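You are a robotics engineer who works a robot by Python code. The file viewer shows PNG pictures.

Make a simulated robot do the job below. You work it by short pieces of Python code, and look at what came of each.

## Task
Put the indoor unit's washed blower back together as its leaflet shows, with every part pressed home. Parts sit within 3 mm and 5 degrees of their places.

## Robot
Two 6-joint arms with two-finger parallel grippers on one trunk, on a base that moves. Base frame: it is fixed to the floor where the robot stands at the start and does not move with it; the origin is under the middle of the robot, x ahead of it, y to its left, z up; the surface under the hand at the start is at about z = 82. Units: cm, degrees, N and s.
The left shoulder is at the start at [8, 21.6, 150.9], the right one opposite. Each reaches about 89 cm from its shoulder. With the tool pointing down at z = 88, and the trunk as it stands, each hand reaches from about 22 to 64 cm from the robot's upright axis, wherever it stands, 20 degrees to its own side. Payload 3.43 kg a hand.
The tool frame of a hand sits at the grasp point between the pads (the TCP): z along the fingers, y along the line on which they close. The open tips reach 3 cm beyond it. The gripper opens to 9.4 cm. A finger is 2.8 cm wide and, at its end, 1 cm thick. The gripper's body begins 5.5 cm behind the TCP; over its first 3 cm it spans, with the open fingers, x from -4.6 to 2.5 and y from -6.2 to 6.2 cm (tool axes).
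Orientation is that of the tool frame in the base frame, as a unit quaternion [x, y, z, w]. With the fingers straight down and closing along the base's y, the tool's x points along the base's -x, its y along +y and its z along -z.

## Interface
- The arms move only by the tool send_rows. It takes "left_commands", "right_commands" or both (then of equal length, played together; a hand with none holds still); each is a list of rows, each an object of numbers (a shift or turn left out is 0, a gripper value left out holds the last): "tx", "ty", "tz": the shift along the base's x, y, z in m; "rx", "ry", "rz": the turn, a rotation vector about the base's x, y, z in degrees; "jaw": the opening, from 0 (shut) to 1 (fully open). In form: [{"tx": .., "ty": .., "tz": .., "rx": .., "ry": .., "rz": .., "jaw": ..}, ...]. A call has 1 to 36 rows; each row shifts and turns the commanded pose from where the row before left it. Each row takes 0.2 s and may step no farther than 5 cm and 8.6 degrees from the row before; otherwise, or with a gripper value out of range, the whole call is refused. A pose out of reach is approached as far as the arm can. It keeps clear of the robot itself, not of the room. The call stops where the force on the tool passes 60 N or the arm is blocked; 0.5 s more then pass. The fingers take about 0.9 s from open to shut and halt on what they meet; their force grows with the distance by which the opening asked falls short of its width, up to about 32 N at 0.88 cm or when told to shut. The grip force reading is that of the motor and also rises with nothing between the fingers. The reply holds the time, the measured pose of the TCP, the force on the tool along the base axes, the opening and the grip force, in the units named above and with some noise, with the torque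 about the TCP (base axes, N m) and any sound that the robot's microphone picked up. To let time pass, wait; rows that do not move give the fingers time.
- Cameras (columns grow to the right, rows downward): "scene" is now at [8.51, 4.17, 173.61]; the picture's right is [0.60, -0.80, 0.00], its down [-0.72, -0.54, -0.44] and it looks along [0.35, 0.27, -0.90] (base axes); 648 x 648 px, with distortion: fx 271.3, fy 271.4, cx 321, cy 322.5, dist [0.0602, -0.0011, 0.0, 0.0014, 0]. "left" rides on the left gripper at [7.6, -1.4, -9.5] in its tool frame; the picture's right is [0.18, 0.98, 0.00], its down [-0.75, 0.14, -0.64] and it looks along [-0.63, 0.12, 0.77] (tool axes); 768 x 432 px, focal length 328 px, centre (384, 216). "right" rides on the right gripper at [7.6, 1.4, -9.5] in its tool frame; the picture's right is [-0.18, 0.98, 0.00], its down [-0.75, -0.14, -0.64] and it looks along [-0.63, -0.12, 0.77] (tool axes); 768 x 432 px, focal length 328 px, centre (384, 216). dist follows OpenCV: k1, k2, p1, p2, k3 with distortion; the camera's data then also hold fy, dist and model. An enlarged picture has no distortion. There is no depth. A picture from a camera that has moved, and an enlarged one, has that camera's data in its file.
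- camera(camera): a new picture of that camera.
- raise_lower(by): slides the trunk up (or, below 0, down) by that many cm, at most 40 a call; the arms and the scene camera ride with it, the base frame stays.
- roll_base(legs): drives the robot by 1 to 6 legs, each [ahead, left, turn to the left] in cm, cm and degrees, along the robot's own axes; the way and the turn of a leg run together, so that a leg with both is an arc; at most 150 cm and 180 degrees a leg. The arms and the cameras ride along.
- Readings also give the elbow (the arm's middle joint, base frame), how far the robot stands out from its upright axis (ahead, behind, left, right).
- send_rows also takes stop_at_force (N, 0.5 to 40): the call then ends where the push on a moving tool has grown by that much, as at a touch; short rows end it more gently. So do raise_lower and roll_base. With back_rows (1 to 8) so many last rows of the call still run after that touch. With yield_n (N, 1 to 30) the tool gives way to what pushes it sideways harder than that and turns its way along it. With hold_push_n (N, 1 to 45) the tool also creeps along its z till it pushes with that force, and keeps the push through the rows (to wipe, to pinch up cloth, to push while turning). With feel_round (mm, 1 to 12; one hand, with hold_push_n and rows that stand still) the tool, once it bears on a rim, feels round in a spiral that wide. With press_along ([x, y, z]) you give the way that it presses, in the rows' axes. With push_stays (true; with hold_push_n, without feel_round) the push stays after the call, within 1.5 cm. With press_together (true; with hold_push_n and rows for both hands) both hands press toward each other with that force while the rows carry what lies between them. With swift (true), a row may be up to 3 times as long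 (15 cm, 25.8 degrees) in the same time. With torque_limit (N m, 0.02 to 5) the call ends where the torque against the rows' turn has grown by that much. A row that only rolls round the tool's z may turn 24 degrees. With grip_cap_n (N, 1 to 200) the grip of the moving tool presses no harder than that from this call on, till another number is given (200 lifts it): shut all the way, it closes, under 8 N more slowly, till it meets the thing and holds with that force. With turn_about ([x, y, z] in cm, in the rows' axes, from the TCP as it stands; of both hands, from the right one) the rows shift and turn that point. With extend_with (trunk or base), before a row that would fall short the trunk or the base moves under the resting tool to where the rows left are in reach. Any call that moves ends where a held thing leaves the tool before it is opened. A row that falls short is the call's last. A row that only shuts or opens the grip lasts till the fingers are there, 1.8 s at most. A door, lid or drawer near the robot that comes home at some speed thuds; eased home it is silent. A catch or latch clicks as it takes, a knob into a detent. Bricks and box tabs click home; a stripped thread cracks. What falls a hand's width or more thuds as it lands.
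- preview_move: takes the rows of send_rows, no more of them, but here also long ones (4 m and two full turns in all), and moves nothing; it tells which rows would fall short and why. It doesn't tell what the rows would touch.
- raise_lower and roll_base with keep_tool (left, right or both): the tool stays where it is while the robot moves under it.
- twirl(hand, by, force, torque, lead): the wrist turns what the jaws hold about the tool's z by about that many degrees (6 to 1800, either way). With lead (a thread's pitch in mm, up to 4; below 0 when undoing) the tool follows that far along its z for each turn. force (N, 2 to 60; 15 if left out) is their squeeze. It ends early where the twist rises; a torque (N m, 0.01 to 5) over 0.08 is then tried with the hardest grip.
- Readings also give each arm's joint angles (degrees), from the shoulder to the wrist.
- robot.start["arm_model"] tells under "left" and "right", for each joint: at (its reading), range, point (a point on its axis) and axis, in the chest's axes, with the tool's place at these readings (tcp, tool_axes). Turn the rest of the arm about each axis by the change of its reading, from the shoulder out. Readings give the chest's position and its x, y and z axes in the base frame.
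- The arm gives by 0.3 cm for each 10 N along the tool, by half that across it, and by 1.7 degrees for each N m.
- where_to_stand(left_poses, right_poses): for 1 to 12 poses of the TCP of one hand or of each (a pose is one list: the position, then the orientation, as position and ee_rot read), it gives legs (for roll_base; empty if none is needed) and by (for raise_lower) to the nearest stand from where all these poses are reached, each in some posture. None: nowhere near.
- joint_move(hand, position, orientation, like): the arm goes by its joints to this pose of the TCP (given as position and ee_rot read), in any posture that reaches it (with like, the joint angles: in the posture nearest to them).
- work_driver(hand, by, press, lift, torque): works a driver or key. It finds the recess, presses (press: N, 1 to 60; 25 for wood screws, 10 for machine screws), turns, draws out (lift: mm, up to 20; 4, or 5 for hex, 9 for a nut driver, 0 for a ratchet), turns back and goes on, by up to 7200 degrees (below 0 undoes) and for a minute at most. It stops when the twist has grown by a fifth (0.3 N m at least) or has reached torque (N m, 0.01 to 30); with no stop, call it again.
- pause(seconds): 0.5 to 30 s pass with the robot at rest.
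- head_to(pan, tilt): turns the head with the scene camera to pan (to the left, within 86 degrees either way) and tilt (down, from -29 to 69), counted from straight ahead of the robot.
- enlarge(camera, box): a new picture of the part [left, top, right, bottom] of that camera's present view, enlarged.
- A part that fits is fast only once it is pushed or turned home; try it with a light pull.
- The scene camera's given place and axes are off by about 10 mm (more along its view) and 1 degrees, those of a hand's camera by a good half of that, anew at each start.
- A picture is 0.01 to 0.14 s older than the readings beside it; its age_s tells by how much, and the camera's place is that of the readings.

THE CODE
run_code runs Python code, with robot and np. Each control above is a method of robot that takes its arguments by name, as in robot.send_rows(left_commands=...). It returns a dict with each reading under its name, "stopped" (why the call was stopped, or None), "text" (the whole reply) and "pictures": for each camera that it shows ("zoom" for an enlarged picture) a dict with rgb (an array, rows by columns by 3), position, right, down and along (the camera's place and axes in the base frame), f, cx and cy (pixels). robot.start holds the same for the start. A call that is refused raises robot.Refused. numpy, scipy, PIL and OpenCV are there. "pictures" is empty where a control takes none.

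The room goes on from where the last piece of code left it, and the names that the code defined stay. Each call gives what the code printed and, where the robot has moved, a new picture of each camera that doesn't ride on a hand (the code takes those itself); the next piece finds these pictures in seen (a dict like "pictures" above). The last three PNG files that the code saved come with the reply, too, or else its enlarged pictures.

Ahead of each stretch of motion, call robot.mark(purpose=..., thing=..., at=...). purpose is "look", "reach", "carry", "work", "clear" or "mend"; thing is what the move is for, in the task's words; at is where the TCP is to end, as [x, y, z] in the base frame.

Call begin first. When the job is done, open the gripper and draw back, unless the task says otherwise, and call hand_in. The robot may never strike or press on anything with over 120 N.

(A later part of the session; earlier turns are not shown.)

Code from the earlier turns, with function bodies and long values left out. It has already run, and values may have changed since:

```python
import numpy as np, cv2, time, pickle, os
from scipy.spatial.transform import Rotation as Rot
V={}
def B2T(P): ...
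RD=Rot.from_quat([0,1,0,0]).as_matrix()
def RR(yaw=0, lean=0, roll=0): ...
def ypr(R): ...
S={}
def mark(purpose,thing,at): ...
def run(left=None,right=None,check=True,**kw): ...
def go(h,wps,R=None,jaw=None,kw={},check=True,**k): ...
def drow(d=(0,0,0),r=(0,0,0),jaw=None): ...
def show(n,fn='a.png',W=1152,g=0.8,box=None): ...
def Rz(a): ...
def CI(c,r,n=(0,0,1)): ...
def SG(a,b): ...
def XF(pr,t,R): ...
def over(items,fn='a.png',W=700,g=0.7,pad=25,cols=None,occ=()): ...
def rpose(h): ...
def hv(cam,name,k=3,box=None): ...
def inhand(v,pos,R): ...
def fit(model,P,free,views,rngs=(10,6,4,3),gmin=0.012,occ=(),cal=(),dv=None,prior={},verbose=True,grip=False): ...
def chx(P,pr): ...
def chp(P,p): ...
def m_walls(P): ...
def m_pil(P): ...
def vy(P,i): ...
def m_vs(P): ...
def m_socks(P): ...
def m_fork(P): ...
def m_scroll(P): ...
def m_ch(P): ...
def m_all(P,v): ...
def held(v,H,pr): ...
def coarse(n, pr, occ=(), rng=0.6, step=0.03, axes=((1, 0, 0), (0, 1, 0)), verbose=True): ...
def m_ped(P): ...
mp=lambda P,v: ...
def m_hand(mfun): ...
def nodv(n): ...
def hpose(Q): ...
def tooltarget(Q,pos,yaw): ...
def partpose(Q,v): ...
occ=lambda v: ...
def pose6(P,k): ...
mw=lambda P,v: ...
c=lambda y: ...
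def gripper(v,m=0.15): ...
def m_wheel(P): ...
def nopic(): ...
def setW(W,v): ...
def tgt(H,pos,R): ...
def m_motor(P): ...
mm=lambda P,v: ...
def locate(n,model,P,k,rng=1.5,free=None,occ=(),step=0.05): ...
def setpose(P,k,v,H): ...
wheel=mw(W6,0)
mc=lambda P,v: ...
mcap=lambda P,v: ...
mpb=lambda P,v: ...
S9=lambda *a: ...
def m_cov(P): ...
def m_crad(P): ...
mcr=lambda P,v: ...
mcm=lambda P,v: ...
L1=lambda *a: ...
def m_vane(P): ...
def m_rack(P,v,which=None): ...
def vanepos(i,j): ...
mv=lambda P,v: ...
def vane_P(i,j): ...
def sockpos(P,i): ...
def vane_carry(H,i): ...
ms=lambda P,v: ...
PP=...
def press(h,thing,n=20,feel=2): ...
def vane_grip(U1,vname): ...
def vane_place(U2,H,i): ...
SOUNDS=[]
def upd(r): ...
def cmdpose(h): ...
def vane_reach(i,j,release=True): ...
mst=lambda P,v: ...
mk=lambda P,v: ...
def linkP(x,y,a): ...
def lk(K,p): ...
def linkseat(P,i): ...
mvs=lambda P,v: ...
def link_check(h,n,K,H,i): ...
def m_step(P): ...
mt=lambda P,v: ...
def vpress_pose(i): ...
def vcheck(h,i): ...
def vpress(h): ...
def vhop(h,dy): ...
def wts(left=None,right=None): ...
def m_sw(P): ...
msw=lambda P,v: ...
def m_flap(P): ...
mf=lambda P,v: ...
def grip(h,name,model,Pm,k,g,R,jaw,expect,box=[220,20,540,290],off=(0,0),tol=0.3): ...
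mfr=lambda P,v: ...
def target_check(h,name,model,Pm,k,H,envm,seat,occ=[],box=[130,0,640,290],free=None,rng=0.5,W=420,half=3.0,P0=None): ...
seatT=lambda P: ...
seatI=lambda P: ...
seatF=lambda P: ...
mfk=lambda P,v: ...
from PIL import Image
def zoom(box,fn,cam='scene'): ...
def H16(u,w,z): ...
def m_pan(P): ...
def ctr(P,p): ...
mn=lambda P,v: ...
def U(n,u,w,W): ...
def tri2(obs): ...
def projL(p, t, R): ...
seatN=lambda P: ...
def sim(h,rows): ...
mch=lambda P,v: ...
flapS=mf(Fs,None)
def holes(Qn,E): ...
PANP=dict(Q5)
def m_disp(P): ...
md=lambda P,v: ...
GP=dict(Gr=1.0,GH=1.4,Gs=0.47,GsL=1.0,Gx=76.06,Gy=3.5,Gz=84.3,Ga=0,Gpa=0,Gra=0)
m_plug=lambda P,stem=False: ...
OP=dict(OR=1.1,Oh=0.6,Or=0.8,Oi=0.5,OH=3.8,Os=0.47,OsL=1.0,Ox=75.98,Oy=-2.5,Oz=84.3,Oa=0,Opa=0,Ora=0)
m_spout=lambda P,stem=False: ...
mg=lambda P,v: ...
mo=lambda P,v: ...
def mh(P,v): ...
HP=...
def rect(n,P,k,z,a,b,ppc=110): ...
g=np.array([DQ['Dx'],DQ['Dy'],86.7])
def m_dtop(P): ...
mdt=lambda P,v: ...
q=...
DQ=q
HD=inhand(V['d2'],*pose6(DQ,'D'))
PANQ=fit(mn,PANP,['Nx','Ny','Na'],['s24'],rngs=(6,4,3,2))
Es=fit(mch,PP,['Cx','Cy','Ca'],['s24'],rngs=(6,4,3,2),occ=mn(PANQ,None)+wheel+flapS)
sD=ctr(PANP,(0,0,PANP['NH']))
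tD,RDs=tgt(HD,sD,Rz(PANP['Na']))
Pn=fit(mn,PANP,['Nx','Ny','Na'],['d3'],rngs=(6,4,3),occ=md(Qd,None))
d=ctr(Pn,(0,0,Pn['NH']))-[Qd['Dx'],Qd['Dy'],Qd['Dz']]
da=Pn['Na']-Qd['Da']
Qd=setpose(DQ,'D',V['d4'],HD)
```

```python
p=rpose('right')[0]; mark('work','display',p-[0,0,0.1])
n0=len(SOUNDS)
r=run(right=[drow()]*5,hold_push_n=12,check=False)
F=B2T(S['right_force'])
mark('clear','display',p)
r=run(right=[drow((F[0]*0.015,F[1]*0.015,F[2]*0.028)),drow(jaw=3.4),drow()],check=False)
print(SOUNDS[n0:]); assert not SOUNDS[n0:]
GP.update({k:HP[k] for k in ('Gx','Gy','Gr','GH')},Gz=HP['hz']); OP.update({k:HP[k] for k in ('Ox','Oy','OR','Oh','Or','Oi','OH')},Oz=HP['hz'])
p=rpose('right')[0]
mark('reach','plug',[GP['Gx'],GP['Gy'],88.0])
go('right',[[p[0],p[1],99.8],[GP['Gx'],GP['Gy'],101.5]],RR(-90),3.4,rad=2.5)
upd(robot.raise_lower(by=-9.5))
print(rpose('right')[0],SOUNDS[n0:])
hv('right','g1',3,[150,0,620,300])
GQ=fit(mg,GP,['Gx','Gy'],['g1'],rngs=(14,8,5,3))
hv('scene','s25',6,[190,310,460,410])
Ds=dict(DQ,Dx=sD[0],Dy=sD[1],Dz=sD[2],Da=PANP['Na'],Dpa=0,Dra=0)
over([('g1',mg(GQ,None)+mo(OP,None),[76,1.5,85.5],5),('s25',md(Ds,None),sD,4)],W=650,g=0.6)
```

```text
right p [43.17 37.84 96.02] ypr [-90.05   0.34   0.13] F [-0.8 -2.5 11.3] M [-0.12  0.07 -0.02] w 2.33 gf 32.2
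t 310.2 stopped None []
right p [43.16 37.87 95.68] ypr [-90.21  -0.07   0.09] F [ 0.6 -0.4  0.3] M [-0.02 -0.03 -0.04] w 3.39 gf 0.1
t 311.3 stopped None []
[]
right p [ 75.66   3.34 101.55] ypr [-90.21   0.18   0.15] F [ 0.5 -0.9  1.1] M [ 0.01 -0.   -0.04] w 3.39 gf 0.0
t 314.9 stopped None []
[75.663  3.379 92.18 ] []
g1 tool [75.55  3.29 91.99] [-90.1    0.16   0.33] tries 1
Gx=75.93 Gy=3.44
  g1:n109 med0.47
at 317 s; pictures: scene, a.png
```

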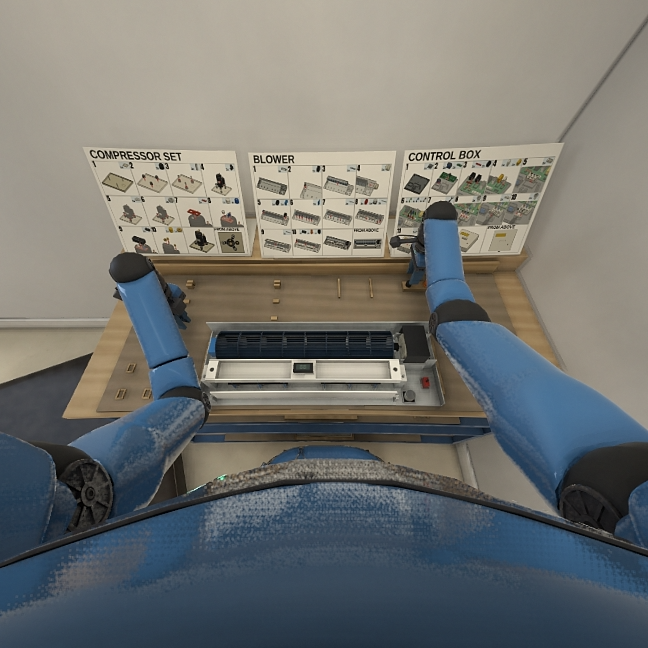

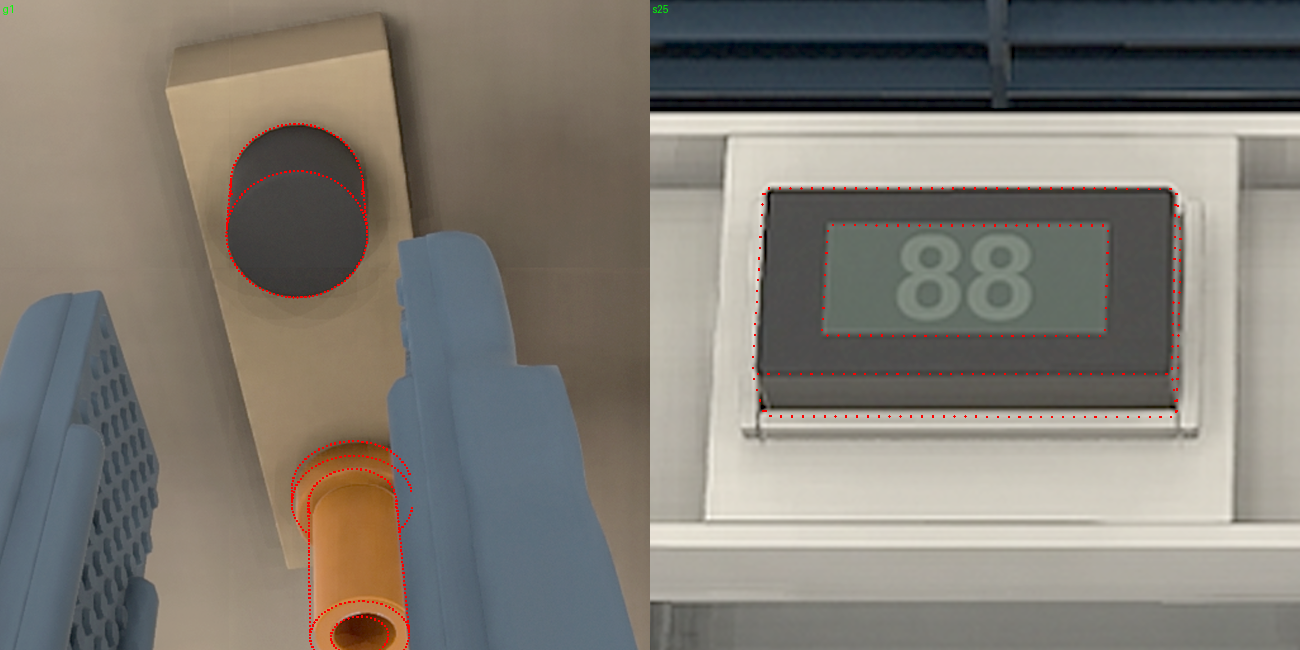

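```python
def grip_round(name,model,Pm,k,z,jaw,expect,box=[220,20,540,290]):
    go('right',[[Pm[k+'x'],Pm[k+'y'],z]],RR(-90),jaw,v=1.5)
    hv('right',name,3,box); Q=fit(model,Pm,[k+'x',k+'y'],[name],rngs=(14,8,5,3)); v=V[name]
    o=v.tool[1].T@(np.array([Q[k+'x'],Q[k+'y'],Q[k+'z']])-v.tool[0]); print('part in tool',o.round(2))
    if abs(o[0])>0.35 or abs(o[1])>0.2:
        over([(name,model(Q,v))],W=500,g=0.7,pad=80); raise RuntimeError('part is off')
    run(right=[drow(jaw=0),drow()],check=False); assert abs(S['right_width']-expect)<0.35
    hv('right',name,3,box); Q=fit(model,Q,[k+'x',k+'y'],[name],rngs=(10,6,4,3)); H=inhand(V[name],*pose6(Q,k)); print('in hand',H[0].round(2),Rot.from_matrix(RD@H[1]).as_euler('ZYX',degrees=True).round(2))
    over([(name,model(Q,V[name]))],W=450,g=0.7,pad=80); return Q,H
GQ,HG=grip_round('g2',mg,GQ,'G',88.05,3.4,1.95)
```

```text
right p [75.89  3.39 88.07] ypr [-89.57   0.09   0.07] F [0.  0.8 0. ] M [0.03 0.   0.01] w 3.39 gf 0.0
t 317.8 stopped None []
g2 tool [75.96  3.46 87.91] [-89.51   0.16   0.13] tries 1
Gx=76.01 Gy=3.60
  g2:n130 med1.09
part in tool [0.15 0.04 3.22]
right p [75.93  3.39 88.05] ypr [-89.56   0.2   -0.43] F [-0.1 -0.8  0. ] M [-0.01  0.02 -0.02] w 1.87 gf 31.8
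t 318.8 stopped None []
g2 tool [75.87  3.49 87.9 ] [-89.51   0.04  -0.37] tries 1
Gx=75.96 Gy=3.53
  g2:n80 med1.10
in hand [0.03 0.11 3.21] [89.51 -0.37  0.04]
at 319 s; pictures: scene, a.png
```

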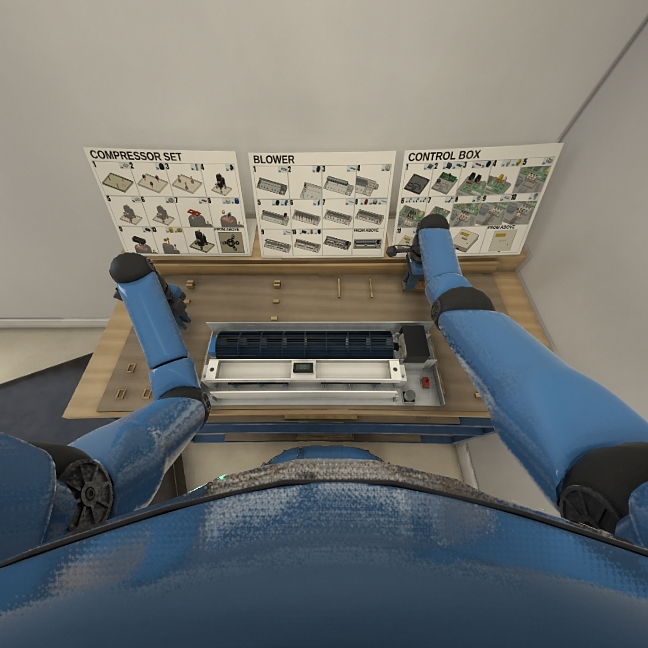

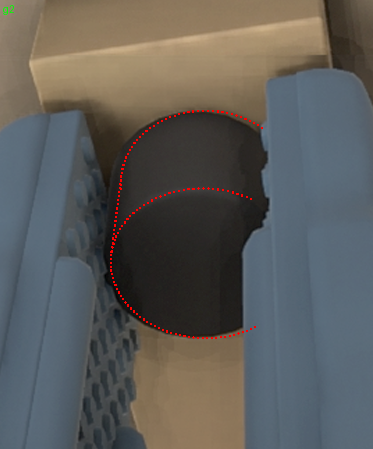

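```python
HG=(np.array([HG[0][0],0.0,HG[0][2]]),HG[1])
sG=ctr(PANP,(0,-23.8,PANP['NH'])); RG=RR(-90); tG=sG-RG@HG[0]; print(sG,tG)
mark('carry','plug',tG)
upd(robot.raise_lower(by=9.5)); print(rpose('right')[0],S['right_width'])
p=rpose('right')[0]
go('right',[[66,6.7,99.6],[tG[0],tG[1],99.4],[tG[0],tG[1],tG[2]+2.4]],RG,None,rad=2)
hv('right','g3',3,[130,0,640,290])
Qg=setpose(GQ,'G',V['g3'],HG)
mgs=lambda P,v: XF(m_plug(P,True),*pose6(P,'G'))
over([('g3',mgs(Qg,None)+mn(PANP,None),sG+[0,0,1.5],4)],W=800,g=0.8)
hv('scene','s26',6,[340,330,448,438]); over([('s26',mgs(Qg,None)+mn(PANP,None),sG+[0,0,1.5],5)],W=600,g=0.8,fn='b.png')
```

```text
[43.003 14.047 92.241] [43.003 14.013 95.453]
[75.951  3.397 97.64 ] 1.87
right p [42.99 14.08 98.13] ypr [-90.14  -0.22   0.26] F [ 0.2  1.1 -0.2] M [-0.02  0.   -0.03] w 1.87 gf 31.6
t 323.4 stopped None []
g3 tool [43.03 14.09 97.99] [-90.03  -0.26   0.23] tries 1
pred [43.04 14.14 94.78] [-0.52 -0.6   0.31]
at 323 s; pictures: scene, a.png, b.png
```

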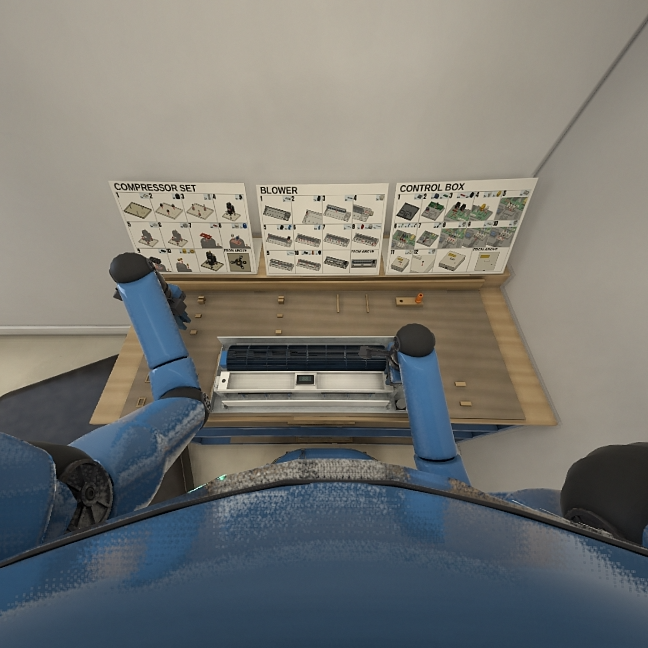

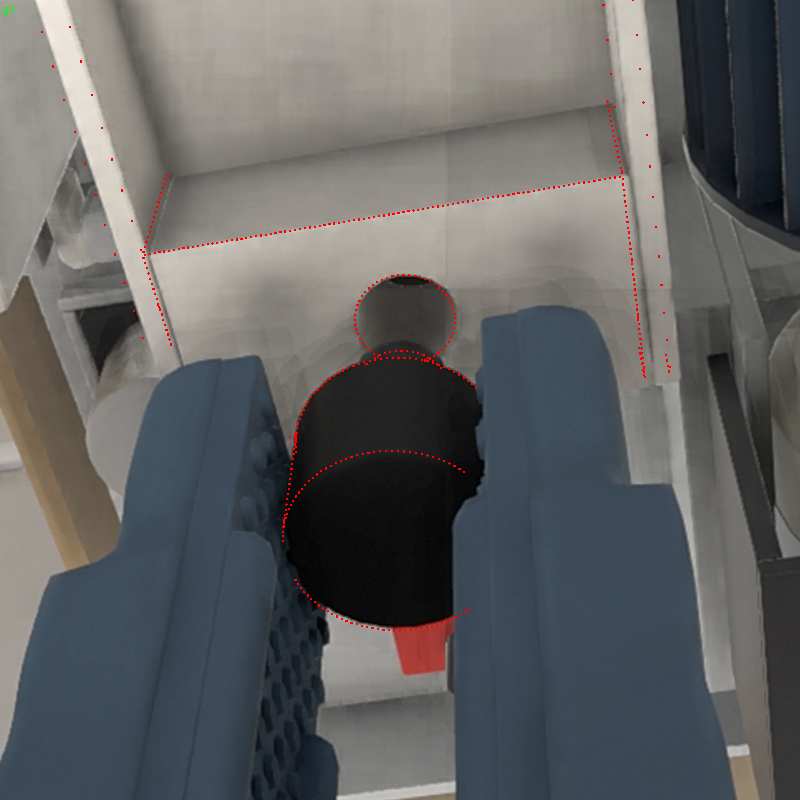

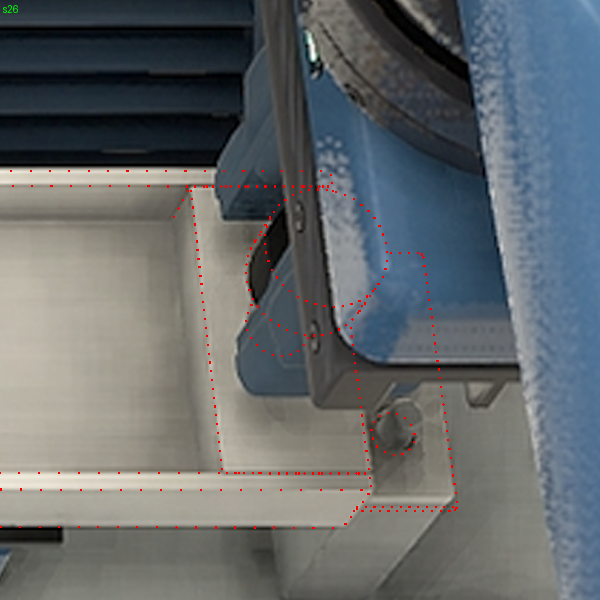

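```python
def hole_off(name,Qp,k,model,s):
    c=ctr(PANP,(PANP['Nhx'],s*PANP['Nhy'],PANP['NH'])); Hh=dict(ux=c[0],uy=c[1],ur=0.54)
    mhole=lambda P,v:[CI((P['ux'],P['uy'],c[2]),P['ur'])]
    Hh=fit(mhole,Hh,['ux','uy'],[name],rngs=(12,8,5,3),occ=model(Qp,None))
    d=np.array([Hh['ux'],Hh['uy'],c[2]])-[Qp[k+'x'],Qp[k+'y'],Qp[k+'z']]; print('to go',d.round(2))
    over([(name,model(Qp,None)+mhole(Hh,None),c+[0,0,1.2],2.6)],W=600,g=0.7); return d
Qg['GsL']=1.4; Qg['Gs']=0.44
Qg=fit(mg,Qg,['Gx','Gy'],['g3'],rngs=(6,4,3))
d=hole_off('g3',Qg,'G',mgs,-1)
assert np.abs(d[:2]).max()<0.3
n0=len(SOUNDS)
r=run(right=[drow((d[0],d[1],-0.8)),drow((0,0,-0.4)),drow((0,0,-0.5)),drow((0,0,-0.5)),drow((0,0,-0.4))],stop_at_force=5,check=False)
hv('right','g4',3,[130,0,640,290]); Qg2=setpose(Qg,'G',V['g4'],HG)
over([('g4',mg(Qg2,None)+mn(PANP,None),sG+[0,0,1],3.5)],W=600,g=0.7,fn='b.png')
```

```text
Gx=43.04 Gy=14.16
  g3:n82 med0.82
ux=43.07 uy=14.09
  g3:n26 med0.35
to go [ 0.03 -0.08 -2.54]
right p [43.1  14.08 96.01] ypr [-90.14  -0.22   0.26] F [-0.8  0.  -3. ] M [0.   0.   0.02] w 1.87 gf 32.2
t 325.1 stopped stopped in row 5 (right hand): the force on the tool changed by as much as was asked; the commanded pose now lies on the row's line, as far along as the tool got ["stopped in row 5 (right hand): the force on the tool changed by as much as was asked; the commanded pose now lies on the row's line, as far along as the tool got"]
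g4 tool [43.09 14.17 95.99] [-90.18  -0.24   0.18] tries 1
pred [43.1  14.22 92.78] [-0.67 -0.55  0.28]
at 325 s; pictures: scene, a.png, b.png
```

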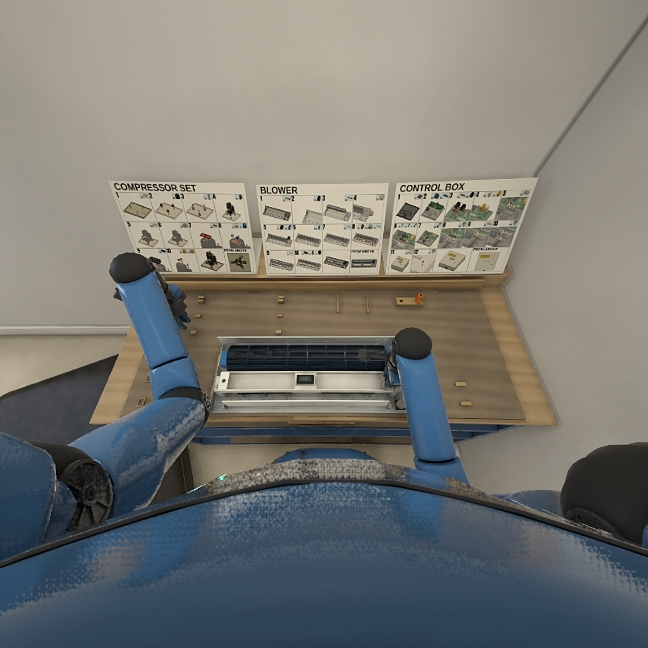

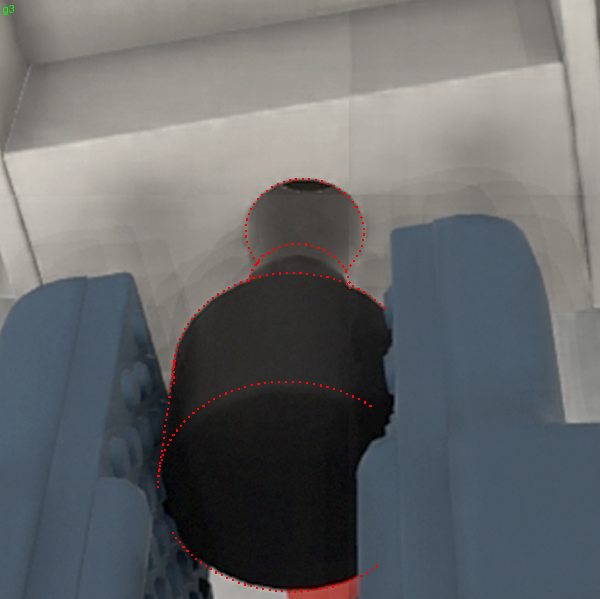

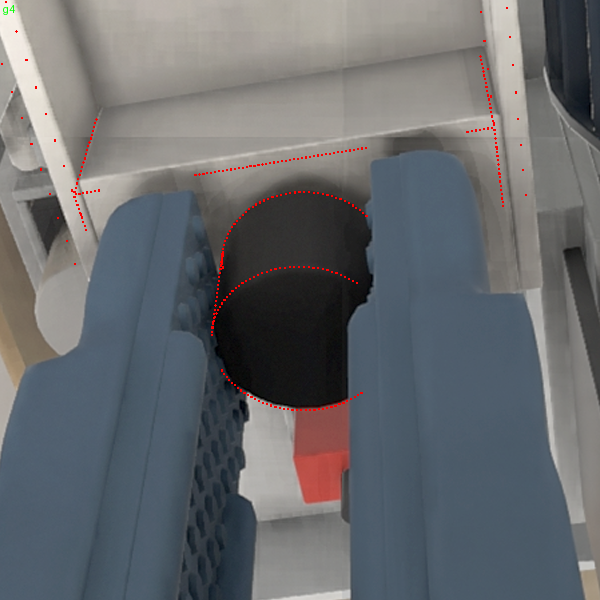

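```python
p=rpose('right')[0]; mark('work','plug',p-[0,0,0.5])
n0=len(SOUNDS)
r=run(right=[drow()]*8,hold_push_n=20,check=False)
print(SOUNDS[n0:])
hv('right','g5',3,[130,0,640,290]); Qg2=setpose(Qg,'G',V['g5'],HG)
over([('g5',mg(Qg2,None)+mn(PANP,None),sG+[0,0,1],3.5)],W=600,g=0.7,fn='b.png')
```

```text
right p [43.01 14.08 95.6 ] ypr [-90.05  -0.12   0.5 ] F [-1.7 -1.5 20.3] M [-0.06  0.08 -0.04] w 1.87 gf 32.2
t 326.8 stopped None ['heard: snap']
[(326.8, 'heard: snap')]
g5 tool [43.02 14.07 95.5 ] [-90.07  -0.02   0.49] tries 1
pred [43.05 14.11 92.28] [-0.56 -0.86  0.07]
at 327 s; pictures: scene, b.png
```

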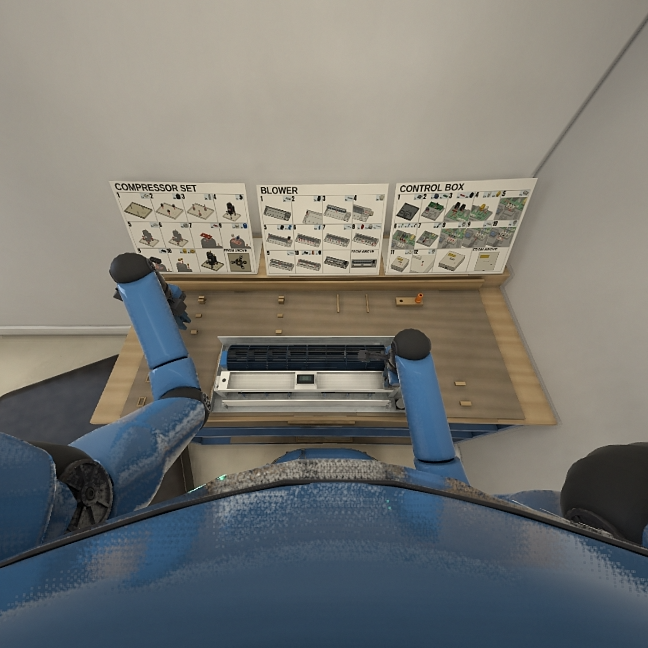

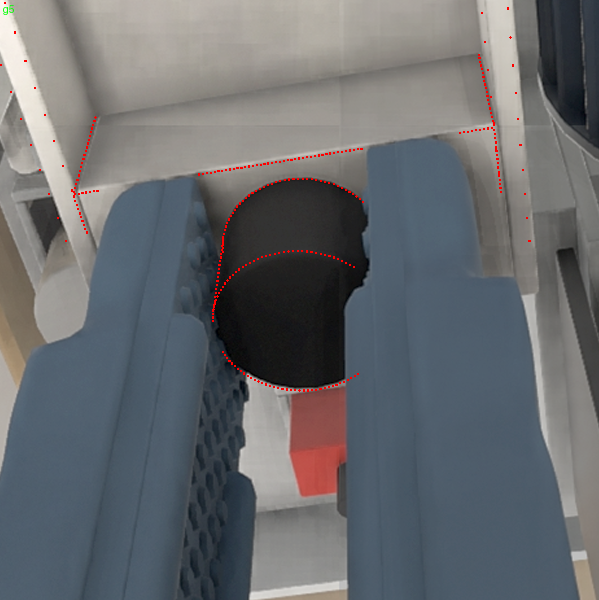

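```python
p=rpose('right')[0]; F=B2T(S['right_force']); n0=len(SOUNDS)
mark('clear','plug',p)
r=run(right=[drow((F[0]*0.015,F[1]*0.015,0.66)),drow(jaw=3.0),drow()],check=False)
print(SOUNDS[n0:]); assert not SOUNDS[n0:]
p=rpose('right')[0]
mark('reach','spout',[OP['Ox'],OP['Oy'],88.55])
go('right',[[p[0],p[1],99.5],[OP['Ox']+0.05,OP['Oy'],103.3]],RR(-90),3.0,rad=2.5)
upd(robot.raise_lower(by=-10))
print(rpose('right')[0],SOUNDS[n0:])
hv('right','o1',3,[150,0,620,300])
OP['Oh']=0.6
OQ=fit(mo,OP,['Ox','Oy'],['o1'],rngs=(14,8,5,3)); OQ=fit(mo,OQ,['Ox','Oy','OR','Oh','Or','Oi','OH'],['o1','g1','p0','s23'],rngs=(6,4,3)); OQ=fit(mo,OQ,['Ox','Oy'],['o1'],rngs=(6,4,3))
hv('scene','s27',6,[190,310,460,410])
Gs=dict(GQ,Gx=sG[0],Gy=sG[1],Gz=sG[2],Gpa=0,Gra=0)
over([('o1',mo(OQ,None),[75.8,-2.5,86.3],3.5),('s27',mg(Gs,None),sG,4)],W=650,g=0.6)
sO=ctr(PANP,(0,23.8,PANP['NH'])); print(sO)
wts(right=[(sO+[0,0,3.86],-90),(sO+[0,0,8],-90)])
```

```text
right p [42.88 14.05 95.58] ypr [-90.14  -0.13   0.34] F [ 0.2 -0.4  0. ] M [0.02 0.02 0.01] w 2.91 gf 0.0
t 327.7 stopped None []
[]
right p [ 75.83  -2.67 103.3 ] ypr [-90.14  -0.32   0.03] F [-0.2  0.4  0.2] M [ 0.01 -0.03  0.  ] w 2.91 gf 0.0
t 330.7 stopped None []
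[75.97  -2.538 93.35 ] []
o1 tool [75.97 -2.64 93.28] [-89.94  -0.25   0.15] tries 1
Ox=75.92 Oy=-2.48
  o1:n217 med0.86
Ox=75.91 Oy=-2.48 OR=1.08 Oh=0.70 Or=0.80 Oi=0.49 OH=3.55
  o1:n226 med0.45 g1:n153 med0.91 p0:n207 med0.93 s23:n69 med0.34
Ox=75.92 Oy=-2.48
  o1:n227 med0.40
[43.406 61.646 92.241]
legs: [[0.0, 15.0, 0.0]] by: 10.0
at 333 s; pictures: scene, a.png
```

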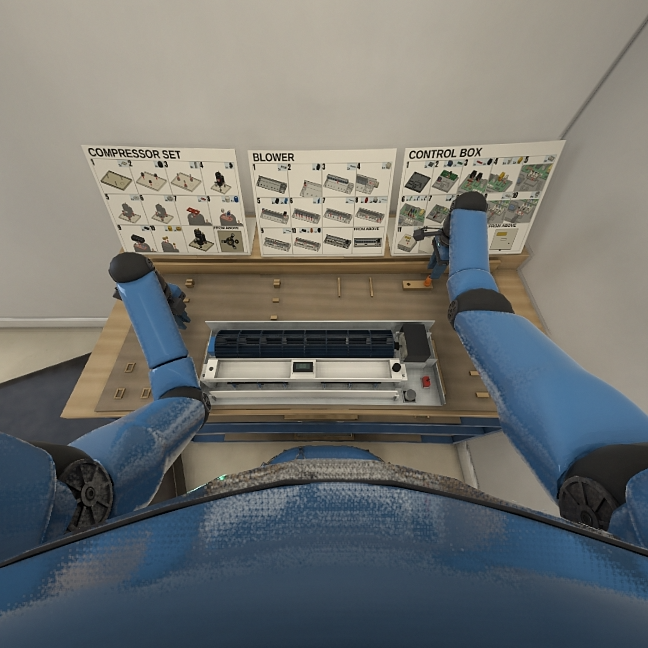

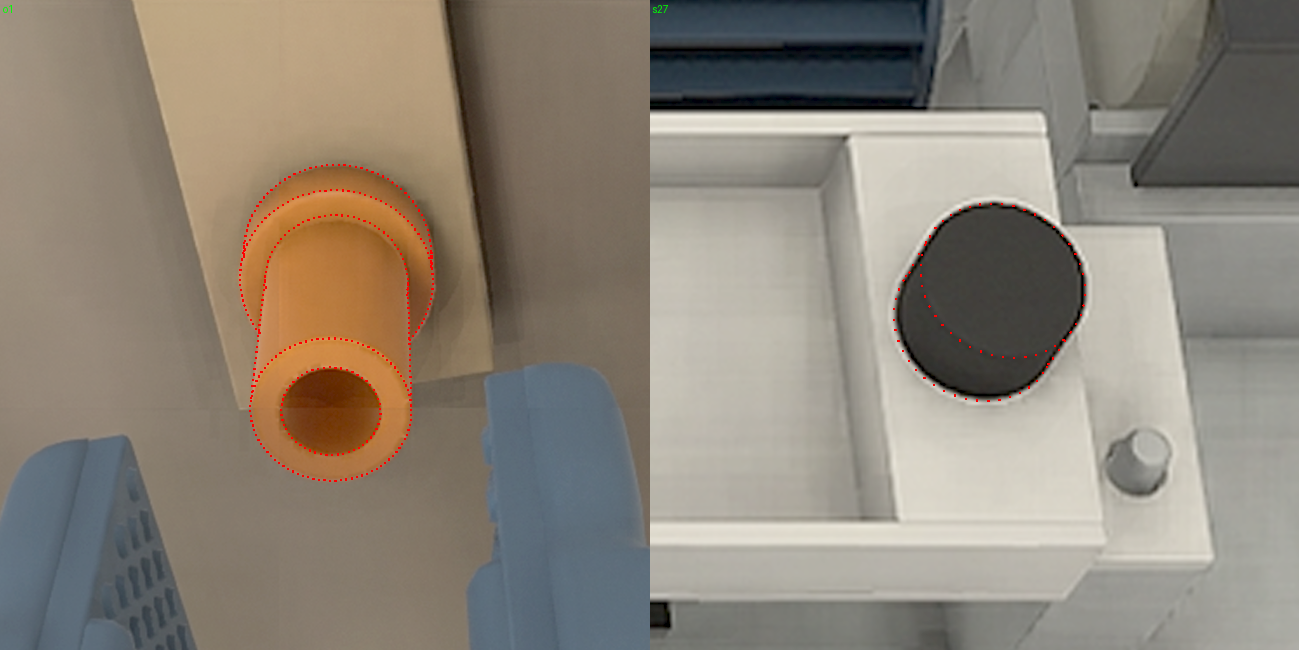

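```python
OQ,HO=grip_round('o2',mo,OQ,'O',88.85,3.0,1.55)
hv('scene','s28',3,[0,330,330,520]); show('s28','b.png',W=1100,g=0.6)
v=V['s23'] 
vv=V['s28']; sc=vv.rgb.shape[1]/1100
hv('left','l26',2); show('l26','c.png',W=1100,g=0.7)
print({k:S[k] for k in S if 'stand' in k or 'base' in k or 'chest' in k})
```

```text
right p [75.71 -2.5  89.01] ypr [-90.14   0.15  -0.18] F [ 0.3 -0.5 -0.7] M [-0.04  0.03  0.02] w 2.91 gf 0.1
t 334.0 stopped None []
o2 tool [75.83 -2.52 88.93] [-90.03   0.28  -0.15] tries 1
Ox=75.94 Oy=-2.55
  o2:n275 med0.64
part in tool [-0.01  0.13  4.24]
right p [75.75 -2.5  89.04] ypr [-90.14   0.06  -0.25] F [-0.7  0.3  1. ] M [0.02 0.03 0.04] w 1.51 gf 32.2
t 334.9 stopped None []
o2 tool [75.87 -2.51 88.96] [-90.03   0.28  -0.21] tries 1
Ox=75.84 Oy=-2.55
  o2:n134 med0.71
in hand [-0.02 -0.01  4.27] [90.03 -0.21  0.28]
l26 tool [57.89 73.01 92.96] [-104.77    0.03    0.24] tries 1
{'stands out': [73.2, 36.8, 51.6, 38.8], 'chest position': [1.65, 32.88, 136.68], 'chest axes': [[0.9835, 0.1807, -0.0002], [-0.1807, 0.9835, -0.0001], [0.0002, 0.0001, 1.0]]}
at 335 s; pictures: scene, a.png, b.png, c.png
```

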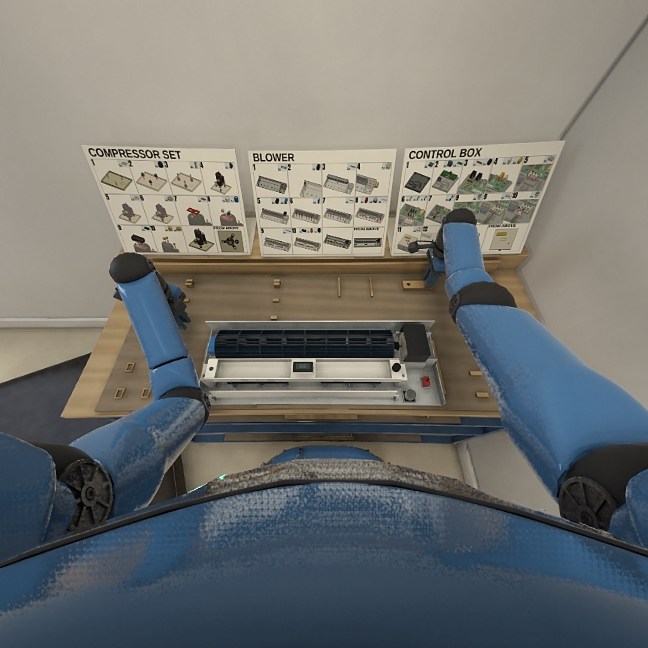

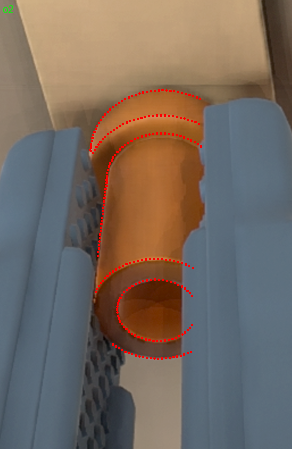

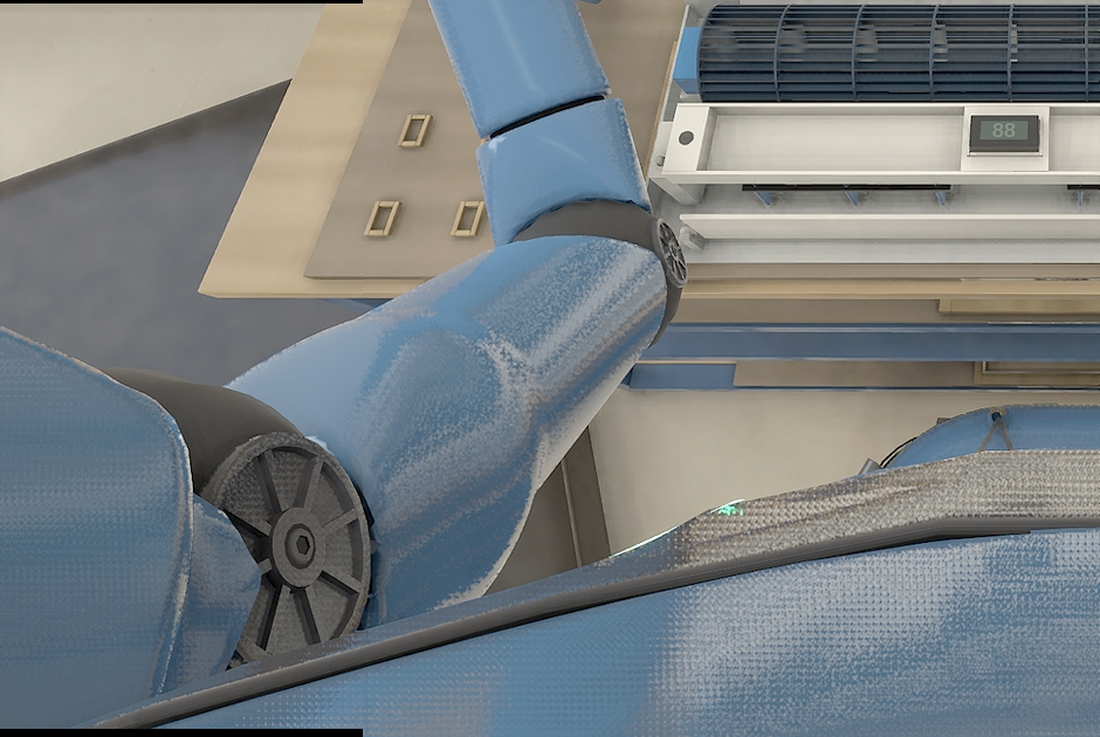

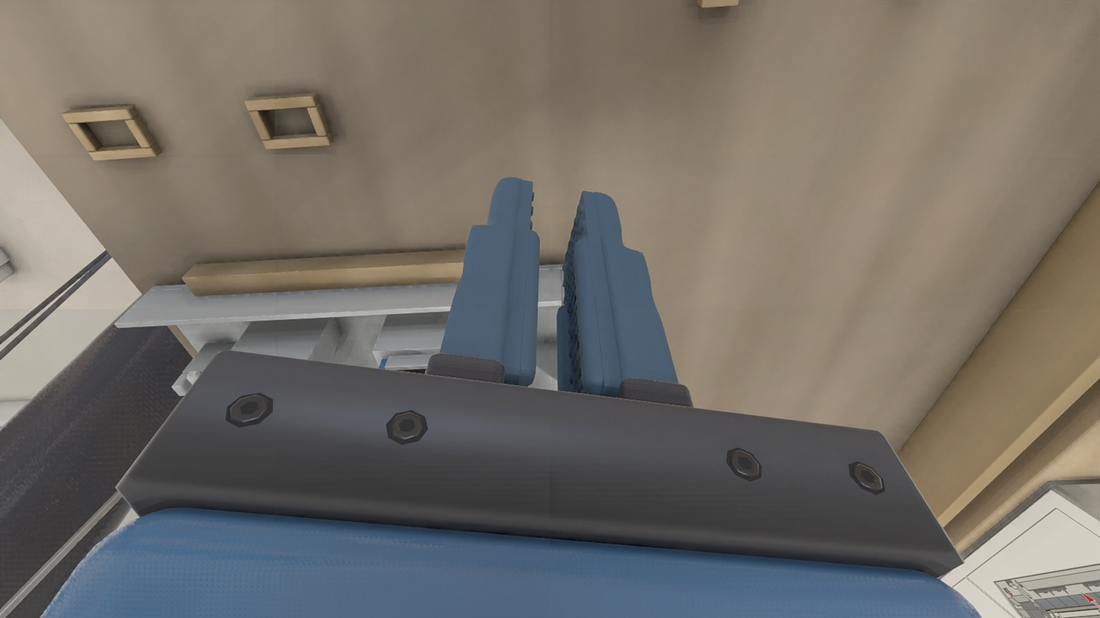

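```python
vv=V['s28']; sc=vv.rgb.shape[1]/1100
for u,w in [(590,430),(610,555),(635,390),(900,450),(870,467),(1000,408)]:
    print((u,w),'z0',np.ravel(vv.hit(np.array([u,w])*sc,0)).round(0),'z25',np.ravel(vv.hit(np.array([u,w])*sc,25)).round(0))
vv=V['l21']; sc=vv.rgb.shape[1]/1200
for u,w in [(20,250),(55,270),(15,200),(0,75),(70,0),(205,210),(230,180)]:
    print((u,w),'z0',np.ravel(vv.hit(np.array([u,w])*sc,0)).round(0),'z25',np.ravel(vv.hit(np.array([u,w])*sc,25)).round(0))
show('l21','a.png',W=800,box=[0,0,700,800],g=0.7); show('s0','b.png',W=900,g=0.7)
Image.fromarray(robot.start['pictures']['scene']['rgb']).save('c.png')
```

```text
(590, 430) z0 [ 31. 107.   0.] z25 [29. 95. 25.]
(610, 555) z0 [ 15. 100.   0.] z25 [16. 90. 25.]
(635, 390) z0 [ 37. 102.   0.] z25 [34. 91. 25.]
(900, 450) z0 [28. 60.  0.] z25 [27. 55. 25.]
(870, 467) z0 [26. 64.  0.] z25 [25. 59. 25.]
(1000, 408) z0 [34. 45.  0.] z25 [32. 43. 25.]
(20, 250) z0 [-94.  23.  -0.] z25 [-61.  36.  25.]
(55, 270) z0 [-90.  17.   0.] z25 [-58.  31.  25.]
(15, 200) z0 [-84.  36.   0.] z25 [-53.  46.  25.]
(0, 75) z0 [-65.  62.   0.] z25 [-38.  66.  25.]
(70, 0) z0 [-42.  73.   0.] z25 [-20.  75.  25.]
(205, 210) z0 [-41.  31.   0.] z25 [-19.  41.  25.]
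(230, 180) z0 [-31.  37.  -0.] z25 [-11.  47.  25.]
at 335 s; pictures: a.png, b.png, c.png
```

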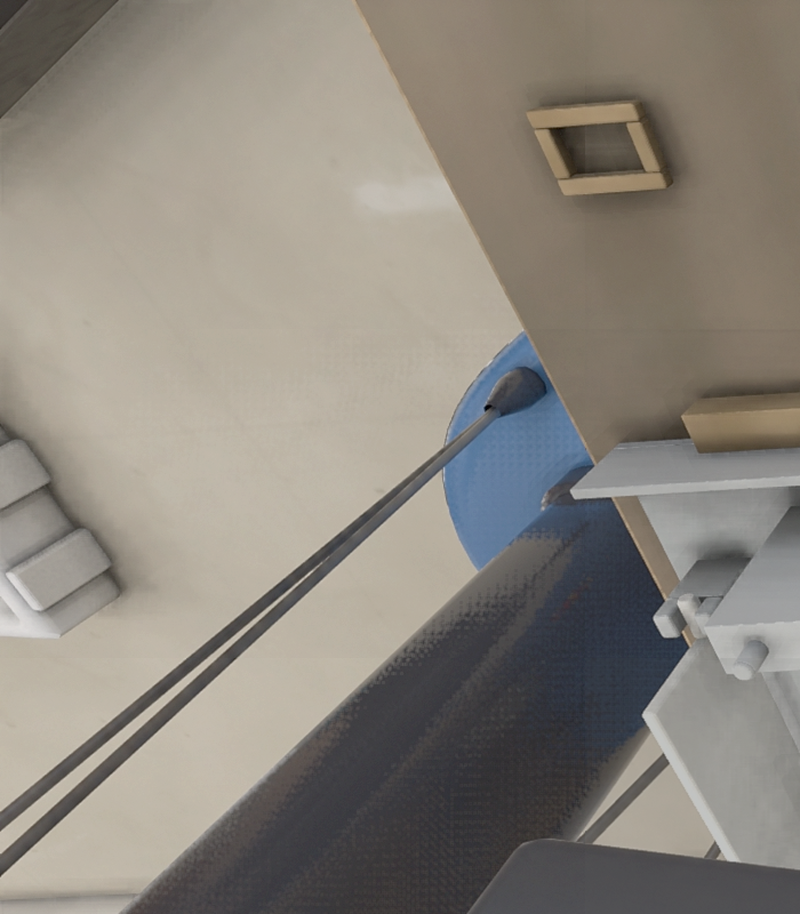

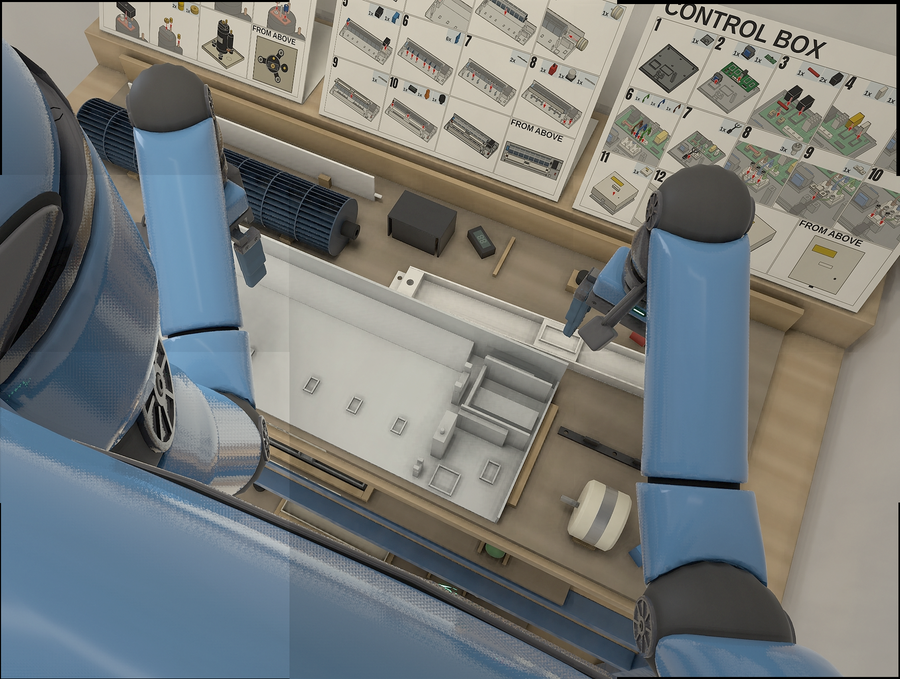

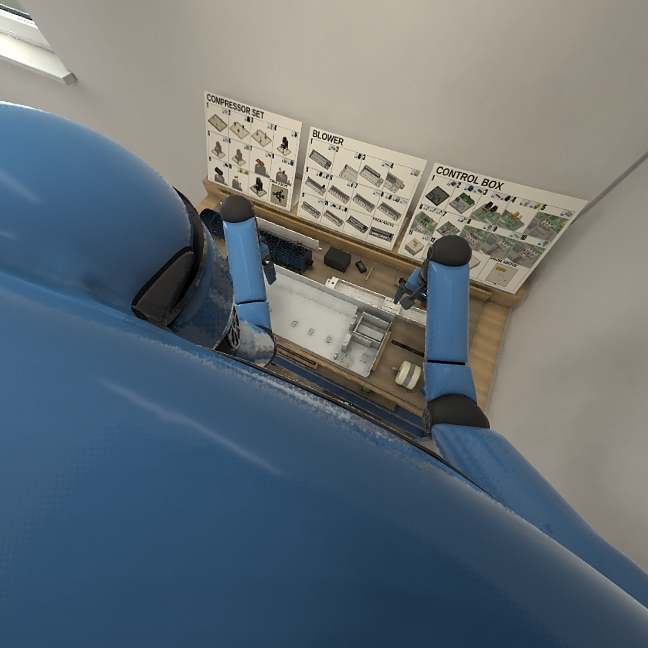

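```python
HO=(np.array([HO[0][0],0.0,HO[0][2]]),HO[1]); RO=RR(-90); tO=sO-RO@HO[0]; print(tO)
mark('carry','spout',tO)
upd(robot.raise_lower(by=10)); print(rpose('right')[0],S['right_width'])
r=upd(robot.roll_base(legs=[[-0.5,15.5,0]])); print(S.get('stopped'),rpose('right')[0],B2T(S['chest position']),S['right_width'])
hv('scene','s29',6,[240,325,500,425])
E9=locate('s29',mch,PP,'C',rng=1.5,free=['Cx','Cy','Ca'],occ=wheel+flapS+mn(PANP,None))
P9=locate('s29',mn,PANP,'N',rng=1.5)
sO2=ctr(P9,(0,23.8,P9['NH'])); print(sO2,sO)
over([('s29',mn(P9,None))],W=1300,g=0.9)
```

```text
[43.406 61.664 96.512]
[75.877 -2.541 98.74 ] 1.51
None [75.382 12.588 98.73 ] [  7.266  46.924 146.68 ] 1.51
coarse s29 [ 0.   -0.05  0.  ] peak/median 1.48
Cx=-0.02 Cy=0.03 Ca=-0.48(0.03)
  s29:n1994 med0.33
coarse s29 [-0.05 -0.1  -0.  ] peak/median 1.81
Nx=43.20 Ny=37.78 Na=-0.49(0.05)
  s29:n1342 med0.34
[43.41  61.575 92.241] [43.406 61.646 92.241]
at 338 s; pictures: scene, a.png
```

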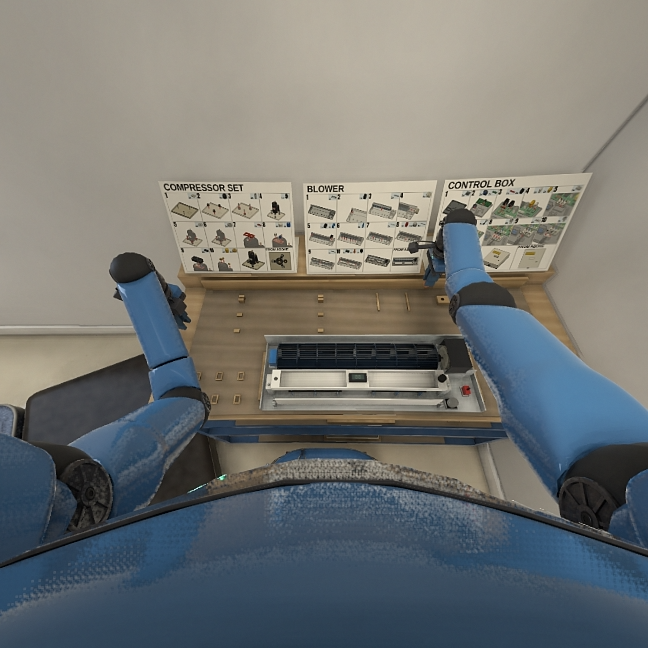

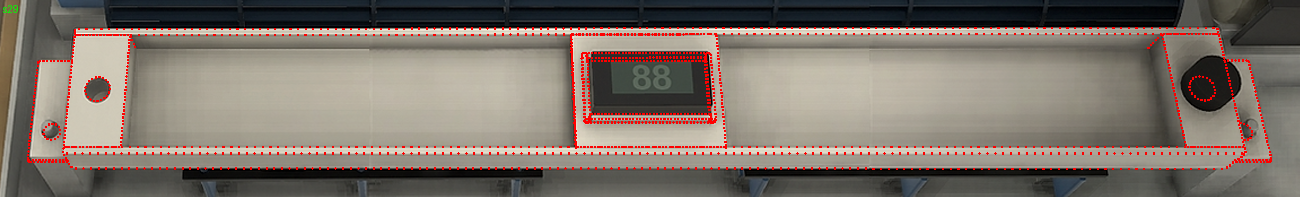

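```python
PANP.update(Nx=P9['Nx'],Ny=P9['Ny'],Na=P9['Na']); sO=ctr(PANP,(0,23.8,PANP['NH'])); tO=sO-RO@HO[0]
go('right',[[66,26.6,101.3],[tO[0],tO[1],101.2],[tO[0],tO[1],tO[2]+2.3]],RO,None,rad=2)
hv('right','o3',3,[130,0,640,290])
Qo=setpose(OQ,'O',V['o3'],HO); Qo=fit(mo,Qo,['Ox','Oy'],['o3'],rngs=(6,4,3))
Qo['OsL']=1.3; Qo['Os']=0.44
mos=lambda P,v: XF(m_spout(P,True),*pose6(P,'O'))
d=hole_off('o3',Qo,'O',mos,1)
```

```text
right p [43.38 61.81 99.2 ] ypr [-90.05   0.22  -0.26] F [ 0.  -0.8  0.4] M [ 0.01 -0.02 -0.04] w 1.5 gf 31.6
t 342.4 stopped None []
o3 tool [43.45 61.8  99.12] [-90.04   0.15  -0.22] tries 1
pred [43.44 61.77 94.85] [-0.01  0.01  0.13]
Ox=43.42 Oy=61.76
  o3:n134 med0.60
ux=43.53 uy=61.61
  o3:n23 med0.42
to go [ 0.1  -0.14 -2.6 ]
at 342 s; pictures: scene, a.png
```

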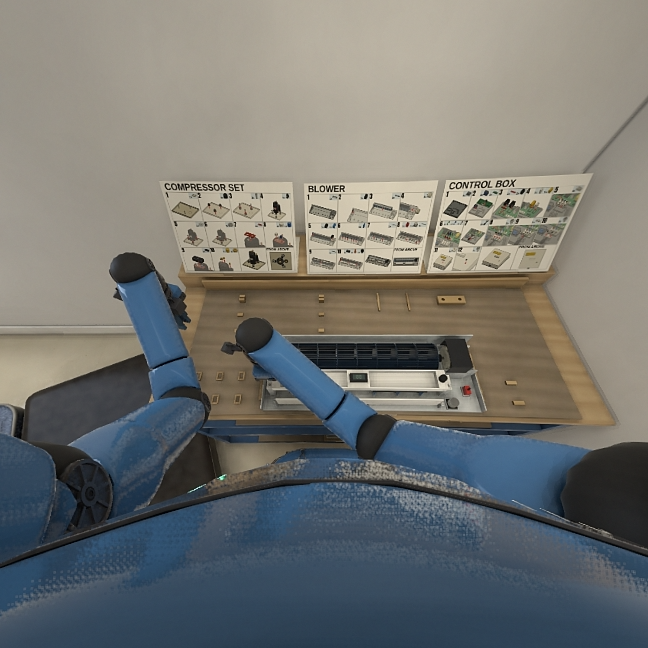

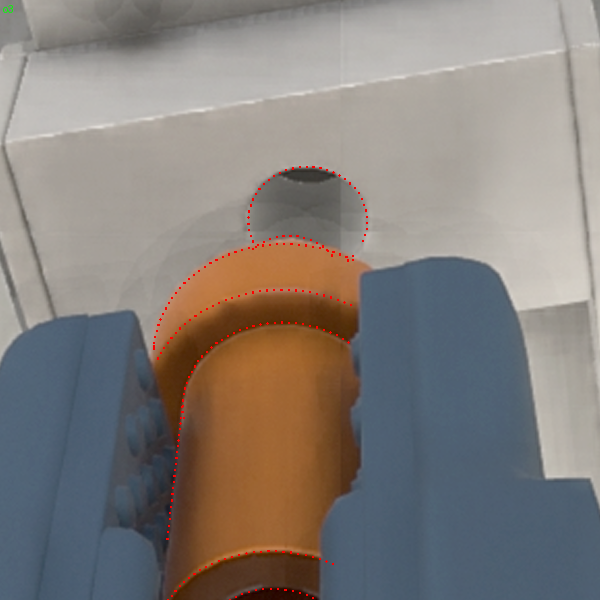

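```python
n0=len(SOUNDS)
r=run(right=[drow((d[0],d[1],-0.8)),drow((0,0,-0.45)),drow((0,0,-0.5)),drow((0,0,-0.5)),drow((0,0,-0.3))],stop_at_force=5,check=False)
hv('right','o4',3,[130,0,640,290]); Qo2=setpose(Qo,'O',V['o4'],HO)
over([('o4',mo(Qo2,None)+mn(PANP,None),sO+[0,0,1.5],3.8)],W=600,g=0.7)
```

```text
right p [43.49 61.55 96.64] ypr [-90.05   0.22  -0.26] F [-1.3 -0.9  0.1] M [ 0.    0.01 -0.01] w 1.5 gf 31.5
t 344.3 stopped stopped in row 5 (right hand): the force on the tool changed by as much as was asked; the commanded pose now lies on the row's line, as far along as the tool got ['heard: snap', "stopped in row 5 (right hand): the force on the tool changed by as much as was asked; the commanded pose now lies on the row's line, as far along as the tool got"]
o4 tool [43.4  61.62 96.56] [-90.13   0.22  -0.2 ] tries 1
pred [43.38 61.58 92.29] [-0.1  -0.01  0.06]
at 344 s; pictures: scene, a.png
```

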